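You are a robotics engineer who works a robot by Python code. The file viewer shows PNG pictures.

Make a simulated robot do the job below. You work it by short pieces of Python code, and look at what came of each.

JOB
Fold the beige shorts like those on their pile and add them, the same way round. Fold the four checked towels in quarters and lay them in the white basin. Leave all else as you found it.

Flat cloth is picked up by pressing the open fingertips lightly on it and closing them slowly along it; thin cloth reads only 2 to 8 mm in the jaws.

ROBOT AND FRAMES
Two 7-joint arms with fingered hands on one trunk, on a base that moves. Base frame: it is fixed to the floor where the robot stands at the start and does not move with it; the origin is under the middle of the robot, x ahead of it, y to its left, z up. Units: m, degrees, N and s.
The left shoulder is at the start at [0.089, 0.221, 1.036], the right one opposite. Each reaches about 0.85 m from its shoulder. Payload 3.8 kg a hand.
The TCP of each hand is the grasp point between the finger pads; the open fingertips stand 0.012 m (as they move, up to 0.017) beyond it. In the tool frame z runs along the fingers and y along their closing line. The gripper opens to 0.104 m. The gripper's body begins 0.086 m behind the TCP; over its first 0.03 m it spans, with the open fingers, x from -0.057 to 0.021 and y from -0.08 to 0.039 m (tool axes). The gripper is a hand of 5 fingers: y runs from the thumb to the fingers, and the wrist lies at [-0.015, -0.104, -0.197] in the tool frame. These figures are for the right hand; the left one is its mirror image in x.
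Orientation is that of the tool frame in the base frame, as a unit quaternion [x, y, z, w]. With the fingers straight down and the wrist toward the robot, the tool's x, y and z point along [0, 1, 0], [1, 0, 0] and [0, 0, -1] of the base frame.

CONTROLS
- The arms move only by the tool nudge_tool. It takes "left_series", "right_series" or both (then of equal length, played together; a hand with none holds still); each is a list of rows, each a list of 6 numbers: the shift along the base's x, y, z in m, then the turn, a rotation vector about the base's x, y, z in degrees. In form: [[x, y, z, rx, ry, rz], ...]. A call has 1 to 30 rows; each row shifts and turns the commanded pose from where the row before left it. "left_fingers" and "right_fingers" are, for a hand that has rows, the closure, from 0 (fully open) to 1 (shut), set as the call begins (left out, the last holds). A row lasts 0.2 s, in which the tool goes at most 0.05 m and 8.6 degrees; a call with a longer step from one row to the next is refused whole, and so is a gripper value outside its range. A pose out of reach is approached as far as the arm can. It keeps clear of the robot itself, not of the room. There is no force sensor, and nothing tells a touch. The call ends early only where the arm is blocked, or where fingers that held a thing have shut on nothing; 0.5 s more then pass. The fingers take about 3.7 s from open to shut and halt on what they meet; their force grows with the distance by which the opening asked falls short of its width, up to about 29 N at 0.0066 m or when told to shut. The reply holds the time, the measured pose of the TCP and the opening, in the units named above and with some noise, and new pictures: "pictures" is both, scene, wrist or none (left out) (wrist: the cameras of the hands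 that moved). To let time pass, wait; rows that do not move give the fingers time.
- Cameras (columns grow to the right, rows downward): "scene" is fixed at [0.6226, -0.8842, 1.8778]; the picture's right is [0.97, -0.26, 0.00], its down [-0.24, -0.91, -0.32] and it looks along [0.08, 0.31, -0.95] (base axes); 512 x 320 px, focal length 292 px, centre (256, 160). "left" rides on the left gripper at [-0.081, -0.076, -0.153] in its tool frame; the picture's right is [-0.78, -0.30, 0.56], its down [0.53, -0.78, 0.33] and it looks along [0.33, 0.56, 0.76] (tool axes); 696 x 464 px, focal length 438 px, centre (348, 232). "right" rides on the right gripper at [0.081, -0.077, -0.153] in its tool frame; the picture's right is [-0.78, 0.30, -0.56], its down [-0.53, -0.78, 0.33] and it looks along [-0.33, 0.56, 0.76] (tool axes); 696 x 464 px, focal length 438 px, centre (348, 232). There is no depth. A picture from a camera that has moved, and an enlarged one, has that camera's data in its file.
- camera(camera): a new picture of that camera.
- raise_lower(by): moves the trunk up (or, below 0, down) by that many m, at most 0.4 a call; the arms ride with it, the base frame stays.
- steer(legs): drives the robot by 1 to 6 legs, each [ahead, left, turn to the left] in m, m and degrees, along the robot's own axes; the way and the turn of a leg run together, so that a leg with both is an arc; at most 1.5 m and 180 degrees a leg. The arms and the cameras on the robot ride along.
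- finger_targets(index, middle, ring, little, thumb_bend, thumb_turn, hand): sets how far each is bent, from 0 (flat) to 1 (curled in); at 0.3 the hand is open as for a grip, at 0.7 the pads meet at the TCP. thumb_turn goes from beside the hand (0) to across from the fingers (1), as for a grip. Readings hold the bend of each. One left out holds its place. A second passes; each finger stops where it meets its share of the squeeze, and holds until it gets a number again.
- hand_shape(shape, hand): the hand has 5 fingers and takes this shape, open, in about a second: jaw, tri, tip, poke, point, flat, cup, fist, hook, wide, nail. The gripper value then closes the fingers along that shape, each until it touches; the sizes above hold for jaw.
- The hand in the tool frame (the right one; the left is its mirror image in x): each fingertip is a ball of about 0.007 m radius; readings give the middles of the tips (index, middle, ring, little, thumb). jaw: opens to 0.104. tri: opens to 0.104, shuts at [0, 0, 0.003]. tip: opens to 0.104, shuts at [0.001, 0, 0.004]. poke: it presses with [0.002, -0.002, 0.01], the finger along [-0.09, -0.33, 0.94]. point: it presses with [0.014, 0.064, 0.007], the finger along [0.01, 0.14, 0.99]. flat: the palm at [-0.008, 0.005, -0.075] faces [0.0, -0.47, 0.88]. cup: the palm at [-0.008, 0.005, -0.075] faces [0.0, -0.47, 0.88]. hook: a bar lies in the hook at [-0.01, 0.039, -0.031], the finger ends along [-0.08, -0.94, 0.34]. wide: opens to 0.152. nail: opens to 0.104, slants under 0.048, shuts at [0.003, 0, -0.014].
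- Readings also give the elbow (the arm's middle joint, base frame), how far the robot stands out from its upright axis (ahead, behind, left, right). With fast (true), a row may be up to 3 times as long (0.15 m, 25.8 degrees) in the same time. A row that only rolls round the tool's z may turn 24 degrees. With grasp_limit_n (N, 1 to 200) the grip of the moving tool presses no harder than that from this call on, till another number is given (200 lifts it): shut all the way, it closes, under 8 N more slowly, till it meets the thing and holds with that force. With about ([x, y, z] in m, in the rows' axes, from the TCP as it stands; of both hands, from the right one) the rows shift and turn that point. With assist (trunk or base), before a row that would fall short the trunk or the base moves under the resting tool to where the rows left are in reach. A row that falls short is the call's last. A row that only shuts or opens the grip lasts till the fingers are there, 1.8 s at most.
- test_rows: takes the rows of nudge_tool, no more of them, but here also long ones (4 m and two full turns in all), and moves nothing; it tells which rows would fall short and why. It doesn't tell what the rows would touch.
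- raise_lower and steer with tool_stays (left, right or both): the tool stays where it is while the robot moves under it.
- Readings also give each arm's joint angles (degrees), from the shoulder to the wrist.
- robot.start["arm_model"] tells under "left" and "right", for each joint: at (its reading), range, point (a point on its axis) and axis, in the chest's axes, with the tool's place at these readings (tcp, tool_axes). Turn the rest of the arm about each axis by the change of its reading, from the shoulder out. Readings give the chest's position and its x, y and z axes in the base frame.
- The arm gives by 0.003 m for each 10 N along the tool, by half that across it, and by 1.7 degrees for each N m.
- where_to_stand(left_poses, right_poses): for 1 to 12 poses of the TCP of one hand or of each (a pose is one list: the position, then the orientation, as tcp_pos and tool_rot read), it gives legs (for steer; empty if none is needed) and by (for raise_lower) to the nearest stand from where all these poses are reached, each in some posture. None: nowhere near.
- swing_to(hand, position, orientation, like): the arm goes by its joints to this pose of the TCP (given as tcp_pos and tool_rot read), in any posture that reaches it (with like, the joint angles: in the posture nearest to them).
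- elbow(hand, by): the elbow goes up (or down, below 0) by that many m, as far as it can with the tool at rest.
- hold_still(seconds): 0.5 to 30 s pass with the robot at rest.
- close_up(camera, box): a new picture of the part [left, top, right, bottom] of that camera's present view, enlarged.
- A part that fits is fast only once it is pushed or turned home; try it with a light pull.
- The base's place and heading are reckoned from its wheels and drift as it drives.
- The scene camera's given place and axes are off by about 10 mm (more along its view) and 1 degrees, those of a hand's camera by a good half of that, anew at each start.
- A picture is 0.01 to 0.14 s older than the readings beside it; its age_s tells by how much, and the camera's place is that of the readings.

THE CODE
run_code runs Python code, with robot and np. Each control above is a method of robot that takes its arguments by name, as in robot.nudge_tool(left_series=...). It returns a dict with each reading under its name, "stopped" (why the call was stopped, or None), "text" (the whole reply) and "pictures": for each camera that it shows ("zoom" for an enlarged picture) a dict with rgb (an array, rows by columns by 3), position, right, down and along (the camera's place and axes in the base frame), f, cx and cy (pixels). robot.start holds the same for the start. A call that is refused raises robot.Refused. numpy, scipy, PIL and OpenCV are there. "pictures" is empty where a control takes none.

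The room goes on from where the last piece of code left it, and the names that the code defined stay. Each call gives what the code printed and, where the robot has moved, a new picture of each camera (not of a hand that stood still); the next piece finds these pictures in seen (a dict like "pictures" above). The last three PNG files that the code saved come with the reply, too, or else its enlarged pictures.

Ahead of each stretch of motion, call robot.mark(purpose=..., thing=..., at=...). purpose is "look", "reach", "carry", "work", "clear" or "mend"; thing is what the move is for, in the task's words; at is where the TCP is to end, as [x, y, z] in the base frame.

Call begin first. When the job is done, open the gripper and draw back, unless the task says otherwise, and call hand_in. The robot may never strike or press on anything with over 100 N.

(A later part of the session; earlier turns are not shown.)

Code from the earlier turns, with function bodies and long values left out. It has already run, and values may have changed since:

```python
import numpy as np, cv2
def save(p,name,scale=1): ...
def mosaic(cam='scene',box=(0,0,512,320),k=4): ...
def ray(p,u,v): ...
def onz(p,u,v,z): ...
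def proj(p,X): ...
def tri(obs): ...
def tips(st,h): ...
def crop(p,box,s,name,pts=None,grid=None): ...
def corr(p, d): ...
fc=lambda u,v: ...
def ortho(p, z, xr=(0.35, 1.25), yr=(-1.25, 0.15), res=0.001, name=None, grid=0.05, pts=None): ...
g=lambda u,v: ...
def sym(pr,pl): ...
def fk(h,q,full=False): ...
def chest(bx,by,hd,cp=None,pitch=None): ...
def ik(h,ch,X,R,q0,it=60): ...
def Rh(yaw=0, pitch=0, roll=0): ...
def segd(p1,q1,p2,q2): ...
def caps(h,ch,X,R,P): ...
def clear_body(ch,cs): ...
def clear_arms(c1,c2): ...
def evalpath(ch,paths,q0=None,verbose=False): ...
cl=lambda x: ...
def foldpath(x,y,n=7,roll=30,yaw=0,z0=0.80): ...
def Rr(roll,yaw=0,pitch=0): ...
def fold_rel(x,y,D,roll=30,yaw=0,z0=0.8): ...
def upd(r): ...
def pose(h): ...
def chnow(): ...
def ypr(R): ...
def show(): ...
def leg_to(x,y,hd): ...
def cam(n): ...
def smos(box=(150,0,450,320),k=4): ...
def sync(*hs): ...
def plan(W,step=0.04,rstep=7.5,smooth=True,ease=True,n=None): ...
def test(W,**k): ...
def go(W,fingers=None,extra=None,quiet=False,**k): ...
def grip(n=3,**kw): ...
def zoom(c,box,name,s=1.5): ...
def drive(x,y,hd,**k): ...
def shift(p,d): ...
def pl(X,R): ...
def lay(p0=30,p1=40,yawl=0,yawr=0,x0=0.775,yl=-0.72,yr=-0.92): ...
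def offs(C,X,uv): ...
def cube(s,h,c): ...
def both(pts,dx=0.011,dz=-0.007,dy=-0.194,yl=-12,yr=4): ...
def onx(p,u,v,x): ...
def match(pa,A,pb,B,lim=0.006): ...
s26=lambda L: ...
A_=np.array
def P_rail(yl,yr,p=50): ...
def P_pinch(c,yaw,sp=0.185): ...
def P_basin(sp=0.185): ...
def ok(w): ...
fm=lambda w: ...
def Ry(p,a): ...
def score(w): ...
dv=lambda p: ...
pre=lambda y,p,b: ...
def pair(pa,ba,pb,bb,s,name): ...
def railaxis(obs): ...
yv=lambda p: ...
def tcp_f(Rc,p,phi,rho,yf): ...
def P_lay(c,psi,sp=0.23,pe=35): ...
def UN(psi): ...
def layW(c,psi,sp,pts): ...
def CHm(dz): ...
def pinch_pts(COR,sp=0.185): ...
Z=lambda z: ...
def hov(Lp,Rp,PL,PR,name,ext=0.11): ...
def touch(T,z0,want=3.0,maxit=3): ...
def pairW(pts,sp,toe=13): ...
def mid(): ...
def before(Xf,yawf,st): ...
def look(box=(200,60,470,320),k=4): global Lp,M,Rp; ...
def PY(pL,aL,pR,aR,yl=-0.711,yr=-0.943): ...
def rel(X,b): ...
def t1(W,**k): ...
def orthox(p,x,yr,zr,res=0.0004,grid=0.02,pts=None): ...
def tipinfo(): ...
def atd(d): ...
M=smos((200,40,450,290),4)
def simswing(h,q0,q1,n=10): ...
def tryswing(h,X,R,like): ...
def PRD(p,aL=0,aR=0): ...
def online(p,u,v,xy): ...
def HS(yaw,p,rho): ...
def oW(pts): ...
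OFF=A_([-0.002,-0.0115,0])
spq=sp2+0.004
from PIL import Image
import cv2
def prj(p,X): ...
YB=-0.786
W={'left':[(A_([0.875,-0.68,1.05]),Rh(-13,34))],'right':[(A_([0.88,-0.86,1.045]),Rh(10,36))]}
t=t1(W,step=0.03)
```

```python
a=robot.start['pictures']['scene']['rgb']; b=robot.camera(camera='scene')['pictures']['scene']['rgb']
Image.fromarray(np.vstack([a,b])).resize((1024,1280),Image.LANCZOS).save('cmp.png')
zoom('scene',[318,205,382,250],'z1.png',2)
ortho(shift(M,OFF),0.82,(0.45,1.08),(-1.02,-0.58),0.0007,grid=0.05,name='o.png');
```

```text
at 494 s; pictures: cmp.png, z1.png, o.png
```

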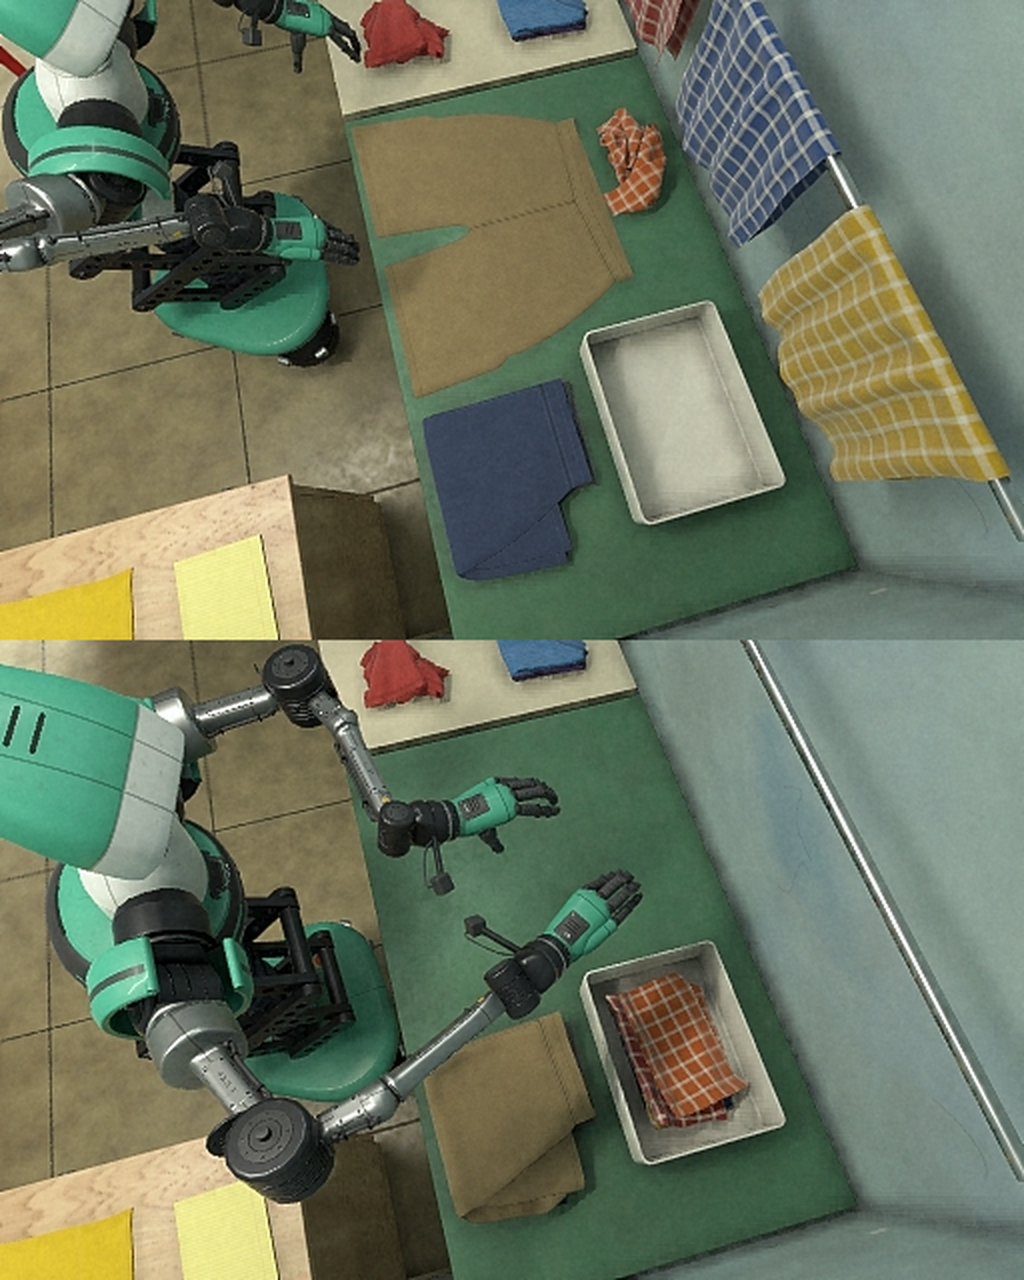

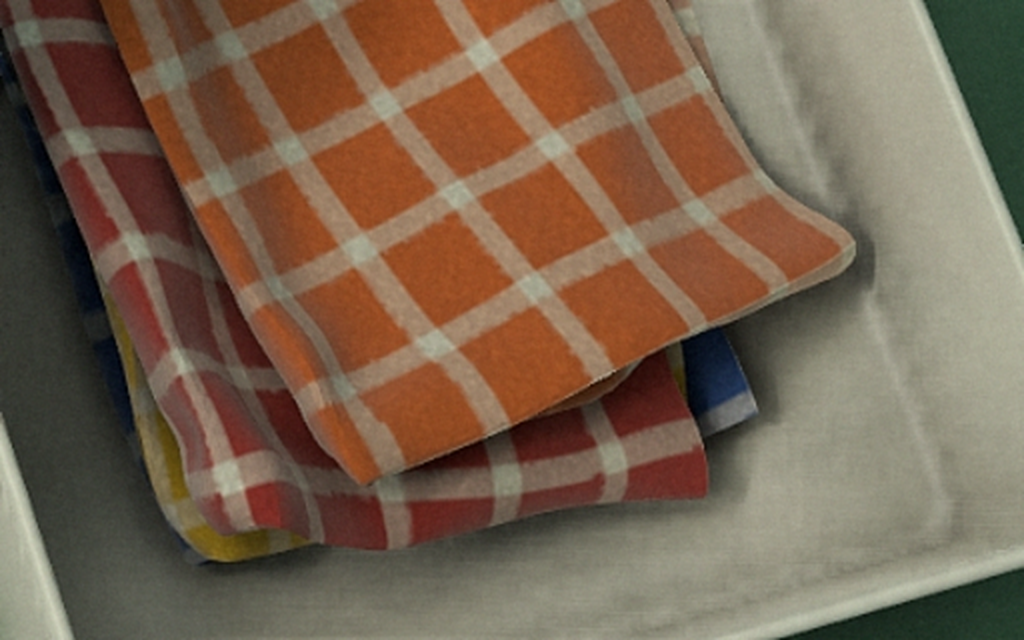

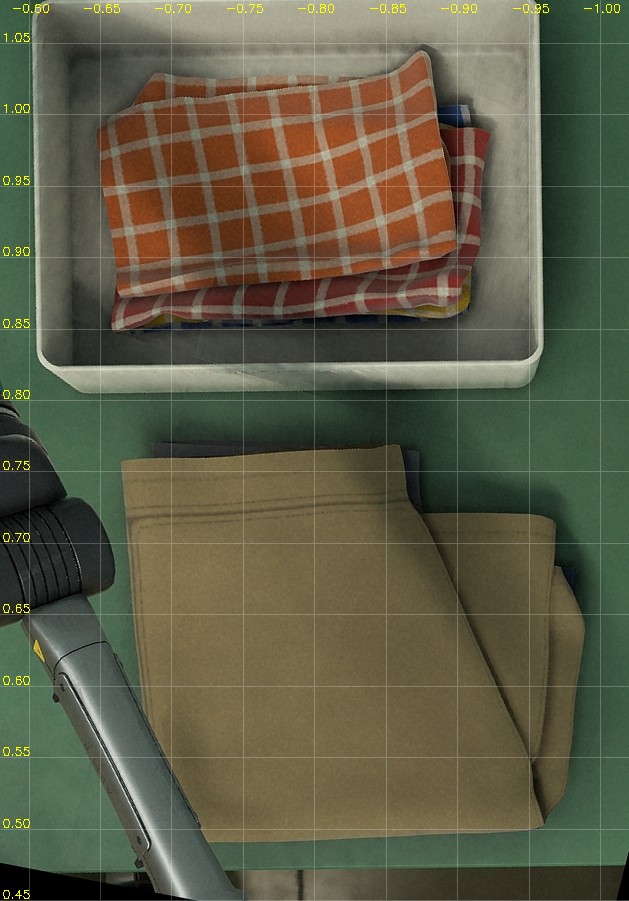

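```python
import os, glob
print(os.getcwd()); fs=sorted(glob.glob('**/*.png',recursive=True),key=os.path.getmtime); print(len(fs)); print(fs[-30:])
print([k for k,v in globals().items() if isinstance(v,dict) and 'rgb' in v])
```

```text
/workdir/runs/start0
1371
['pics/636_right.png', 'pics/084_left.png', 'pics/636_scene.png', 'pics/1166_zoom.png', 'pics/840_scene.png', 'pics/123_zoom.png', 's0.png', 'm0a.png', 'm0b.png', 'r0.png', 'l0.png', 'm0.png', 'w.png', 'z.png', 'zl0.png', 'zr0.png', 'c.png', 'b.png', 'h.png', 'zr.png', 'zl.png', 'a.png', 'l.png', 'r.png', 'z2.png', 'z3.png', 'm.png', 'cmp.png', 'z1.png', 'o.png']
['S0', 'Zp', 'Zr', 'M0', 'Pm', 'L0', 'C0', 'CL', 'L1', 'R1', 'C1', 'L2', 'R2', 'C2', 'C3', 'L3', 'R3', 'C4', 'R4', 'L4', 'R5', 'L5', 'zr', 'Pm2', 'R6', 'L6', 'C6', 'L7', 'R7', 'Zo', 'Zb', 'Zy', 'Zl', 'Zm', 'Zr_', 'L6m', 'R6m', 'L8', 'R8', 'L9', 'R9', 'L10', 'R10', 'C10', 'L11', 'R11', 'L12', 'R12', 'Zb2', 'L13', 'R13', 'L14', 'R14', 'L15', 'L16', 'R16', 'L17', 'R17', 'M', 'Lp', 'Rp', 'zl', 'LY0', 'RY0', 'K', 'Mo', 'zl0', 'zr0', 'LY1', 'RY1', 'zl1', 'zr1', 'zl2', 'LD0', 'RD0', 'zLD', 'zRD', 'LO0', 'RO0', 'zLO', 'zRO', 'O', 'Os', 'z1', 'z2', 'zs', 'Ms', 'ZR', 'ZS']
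at 494 s; pictures: none, as the robot has not moved
```

```python
import re
fs=sorted(glob.glob('pics/*.png'),key=lambda f:int(re.match(r'pics/(\d+)',f).group(1)))
out=[]
for f in fs:
    if f.endswith('scene.png'):
        im=np.asarray(Image.open(f).convert('RGB')).astype(float)
        c=im[195:215,328:350].reshape(-1,3).mean(0)
        out.append((int(re.match(r'pics/(\d+)',f).group(1)),c.round().astype(int).tolist()))
last=None
for n,c in out:
    if last is None or np.abs(np.array(c)-last).max()>12: print(n,c)
    last=np.array(c)
```

```text
0 [192, 193, 171]
256 [134, 137, 120]
277 [192, 192, 171]
297 [157, 158, 140]
306 [192, 192, 171]
352 [166, 167, 149]
423 [190, 191, 169]
508 [162, 163, 148]
530 [72, 82, 96]
619 [70, 78, 88]
626 [78, 91, 111]
636 [71, 81, 92]
638 [160, 143, 82]
652 [73, 86, 105]
766 [75, 80, 83]
779 [134, 116, 56]
807 [115, 100, 47]
821 [138, 120, 57]
828 [151, 131, 63]
931 [112, 67, 57]
961 [131, 77, 66]
996 [99, 59, 50]
1015 [128, 75, 64]
1037 [111, 66, 56]
1066 [112, 67, 56]
1249 [119, 79, 54]
1278 [119, 68, 58]
1302 [125, 82, 56]
at 494 s; pictures: none, as the robot has not moved
```

```python
def sheet(a,b,name,cols=5,w=300):
    L=[f for f in fs if a<=int(re.match(r'pics/(\d+)',f).group(1))<=b]
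    h=int(w*2/3); rows=int(np.ceil(len(L)/cols)); Sx=np.zeros((rows*h,cols*w,3),np.uint8)
    for i,f in enumerate(L):
        im=np.asarray(Image.open(f).convert('RGB').resize((w,h))).copy(); cv2.putText(im,f[5:-4],(3,14),0,0.5,(255,255,255),1)
        Sx[i//cols*h:(i//cols+1)*h,i%cols*w:(i%cols+1)*w]=im
    Image.fromarray(Sx).save(name)
sheet(768,815,'a.png',6,260)
```

```text
at 494 s; pictures: a.png
```

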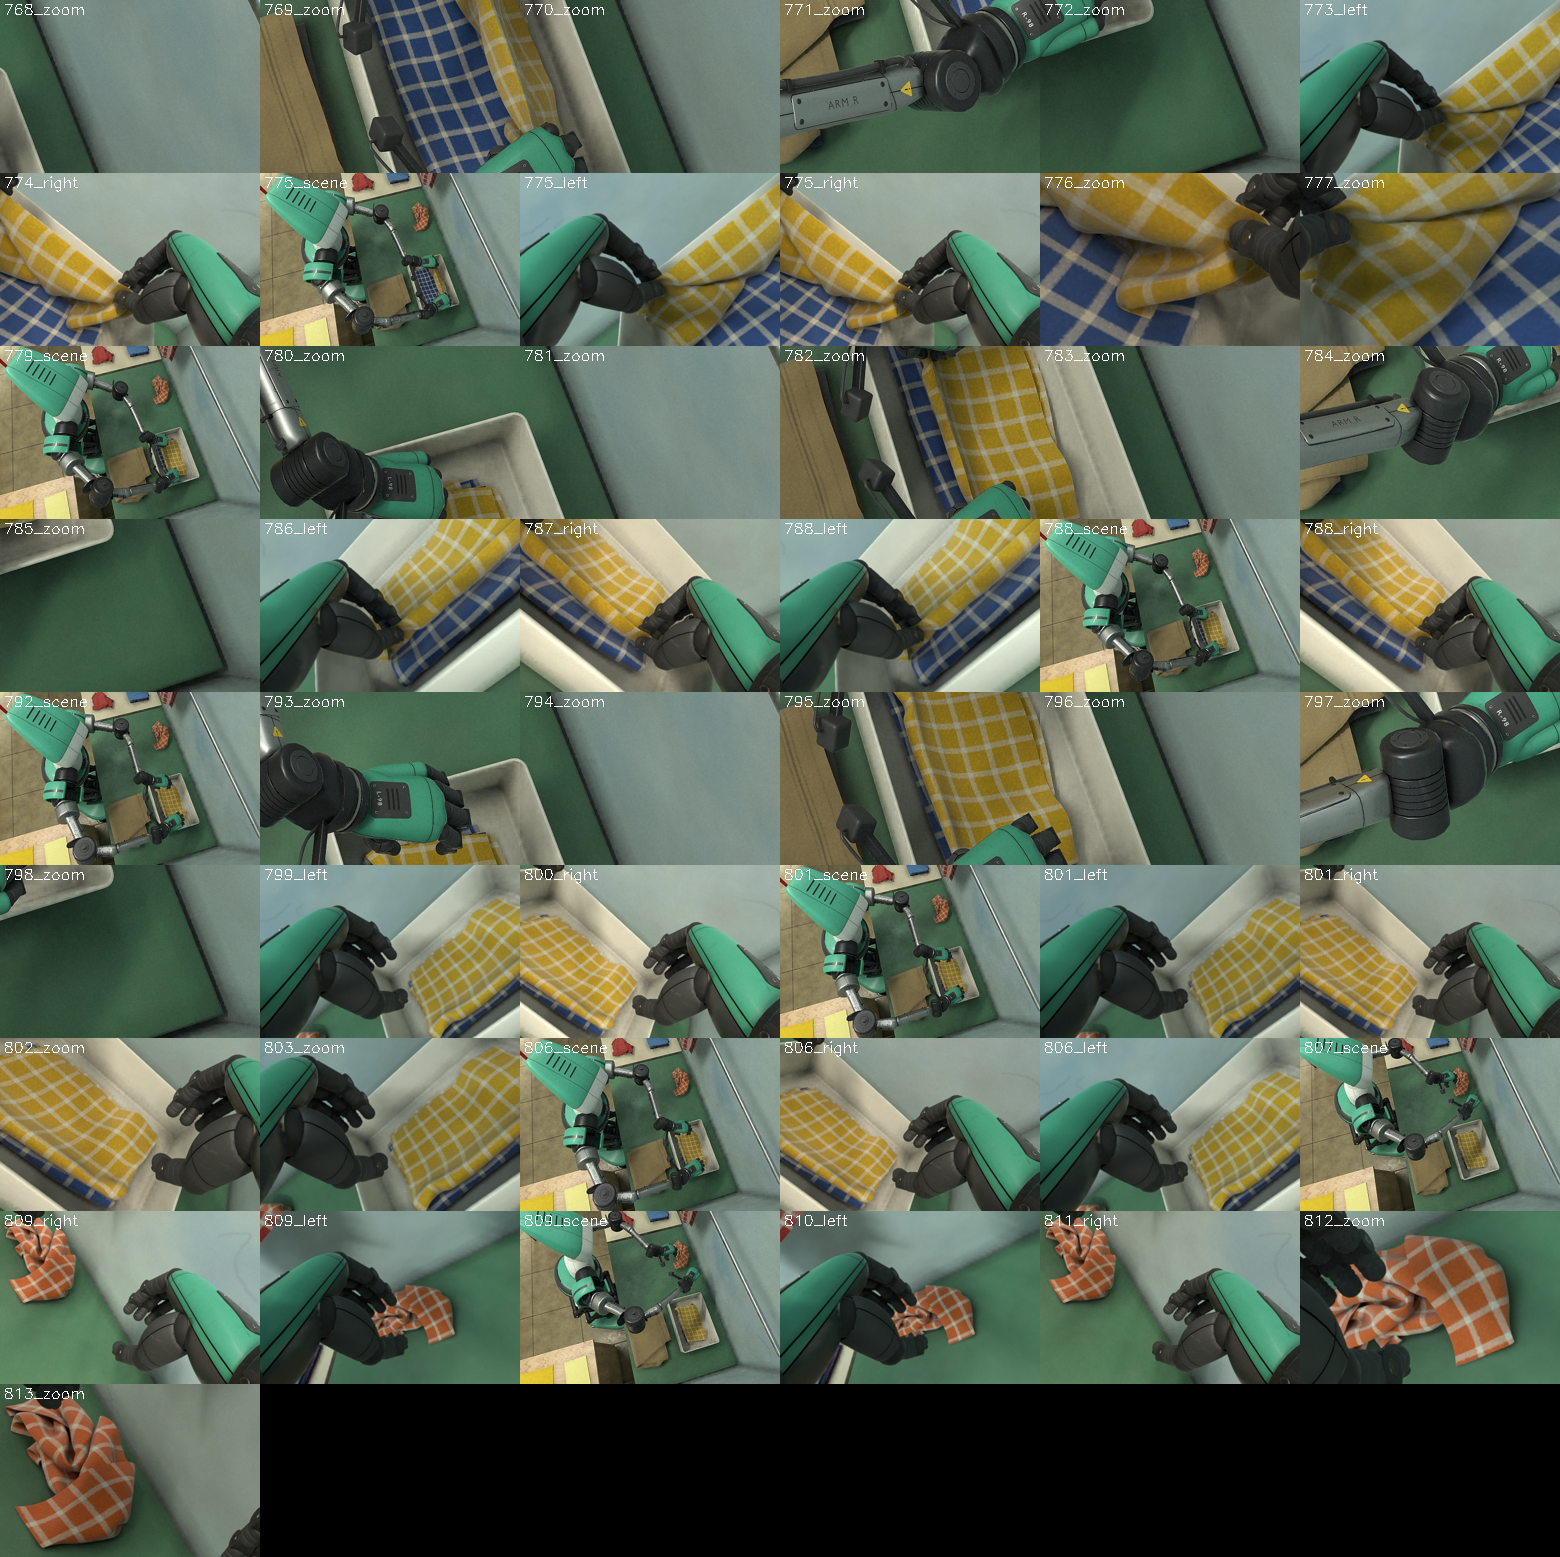

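Request:
hand_in()

```text
Handed in.
```

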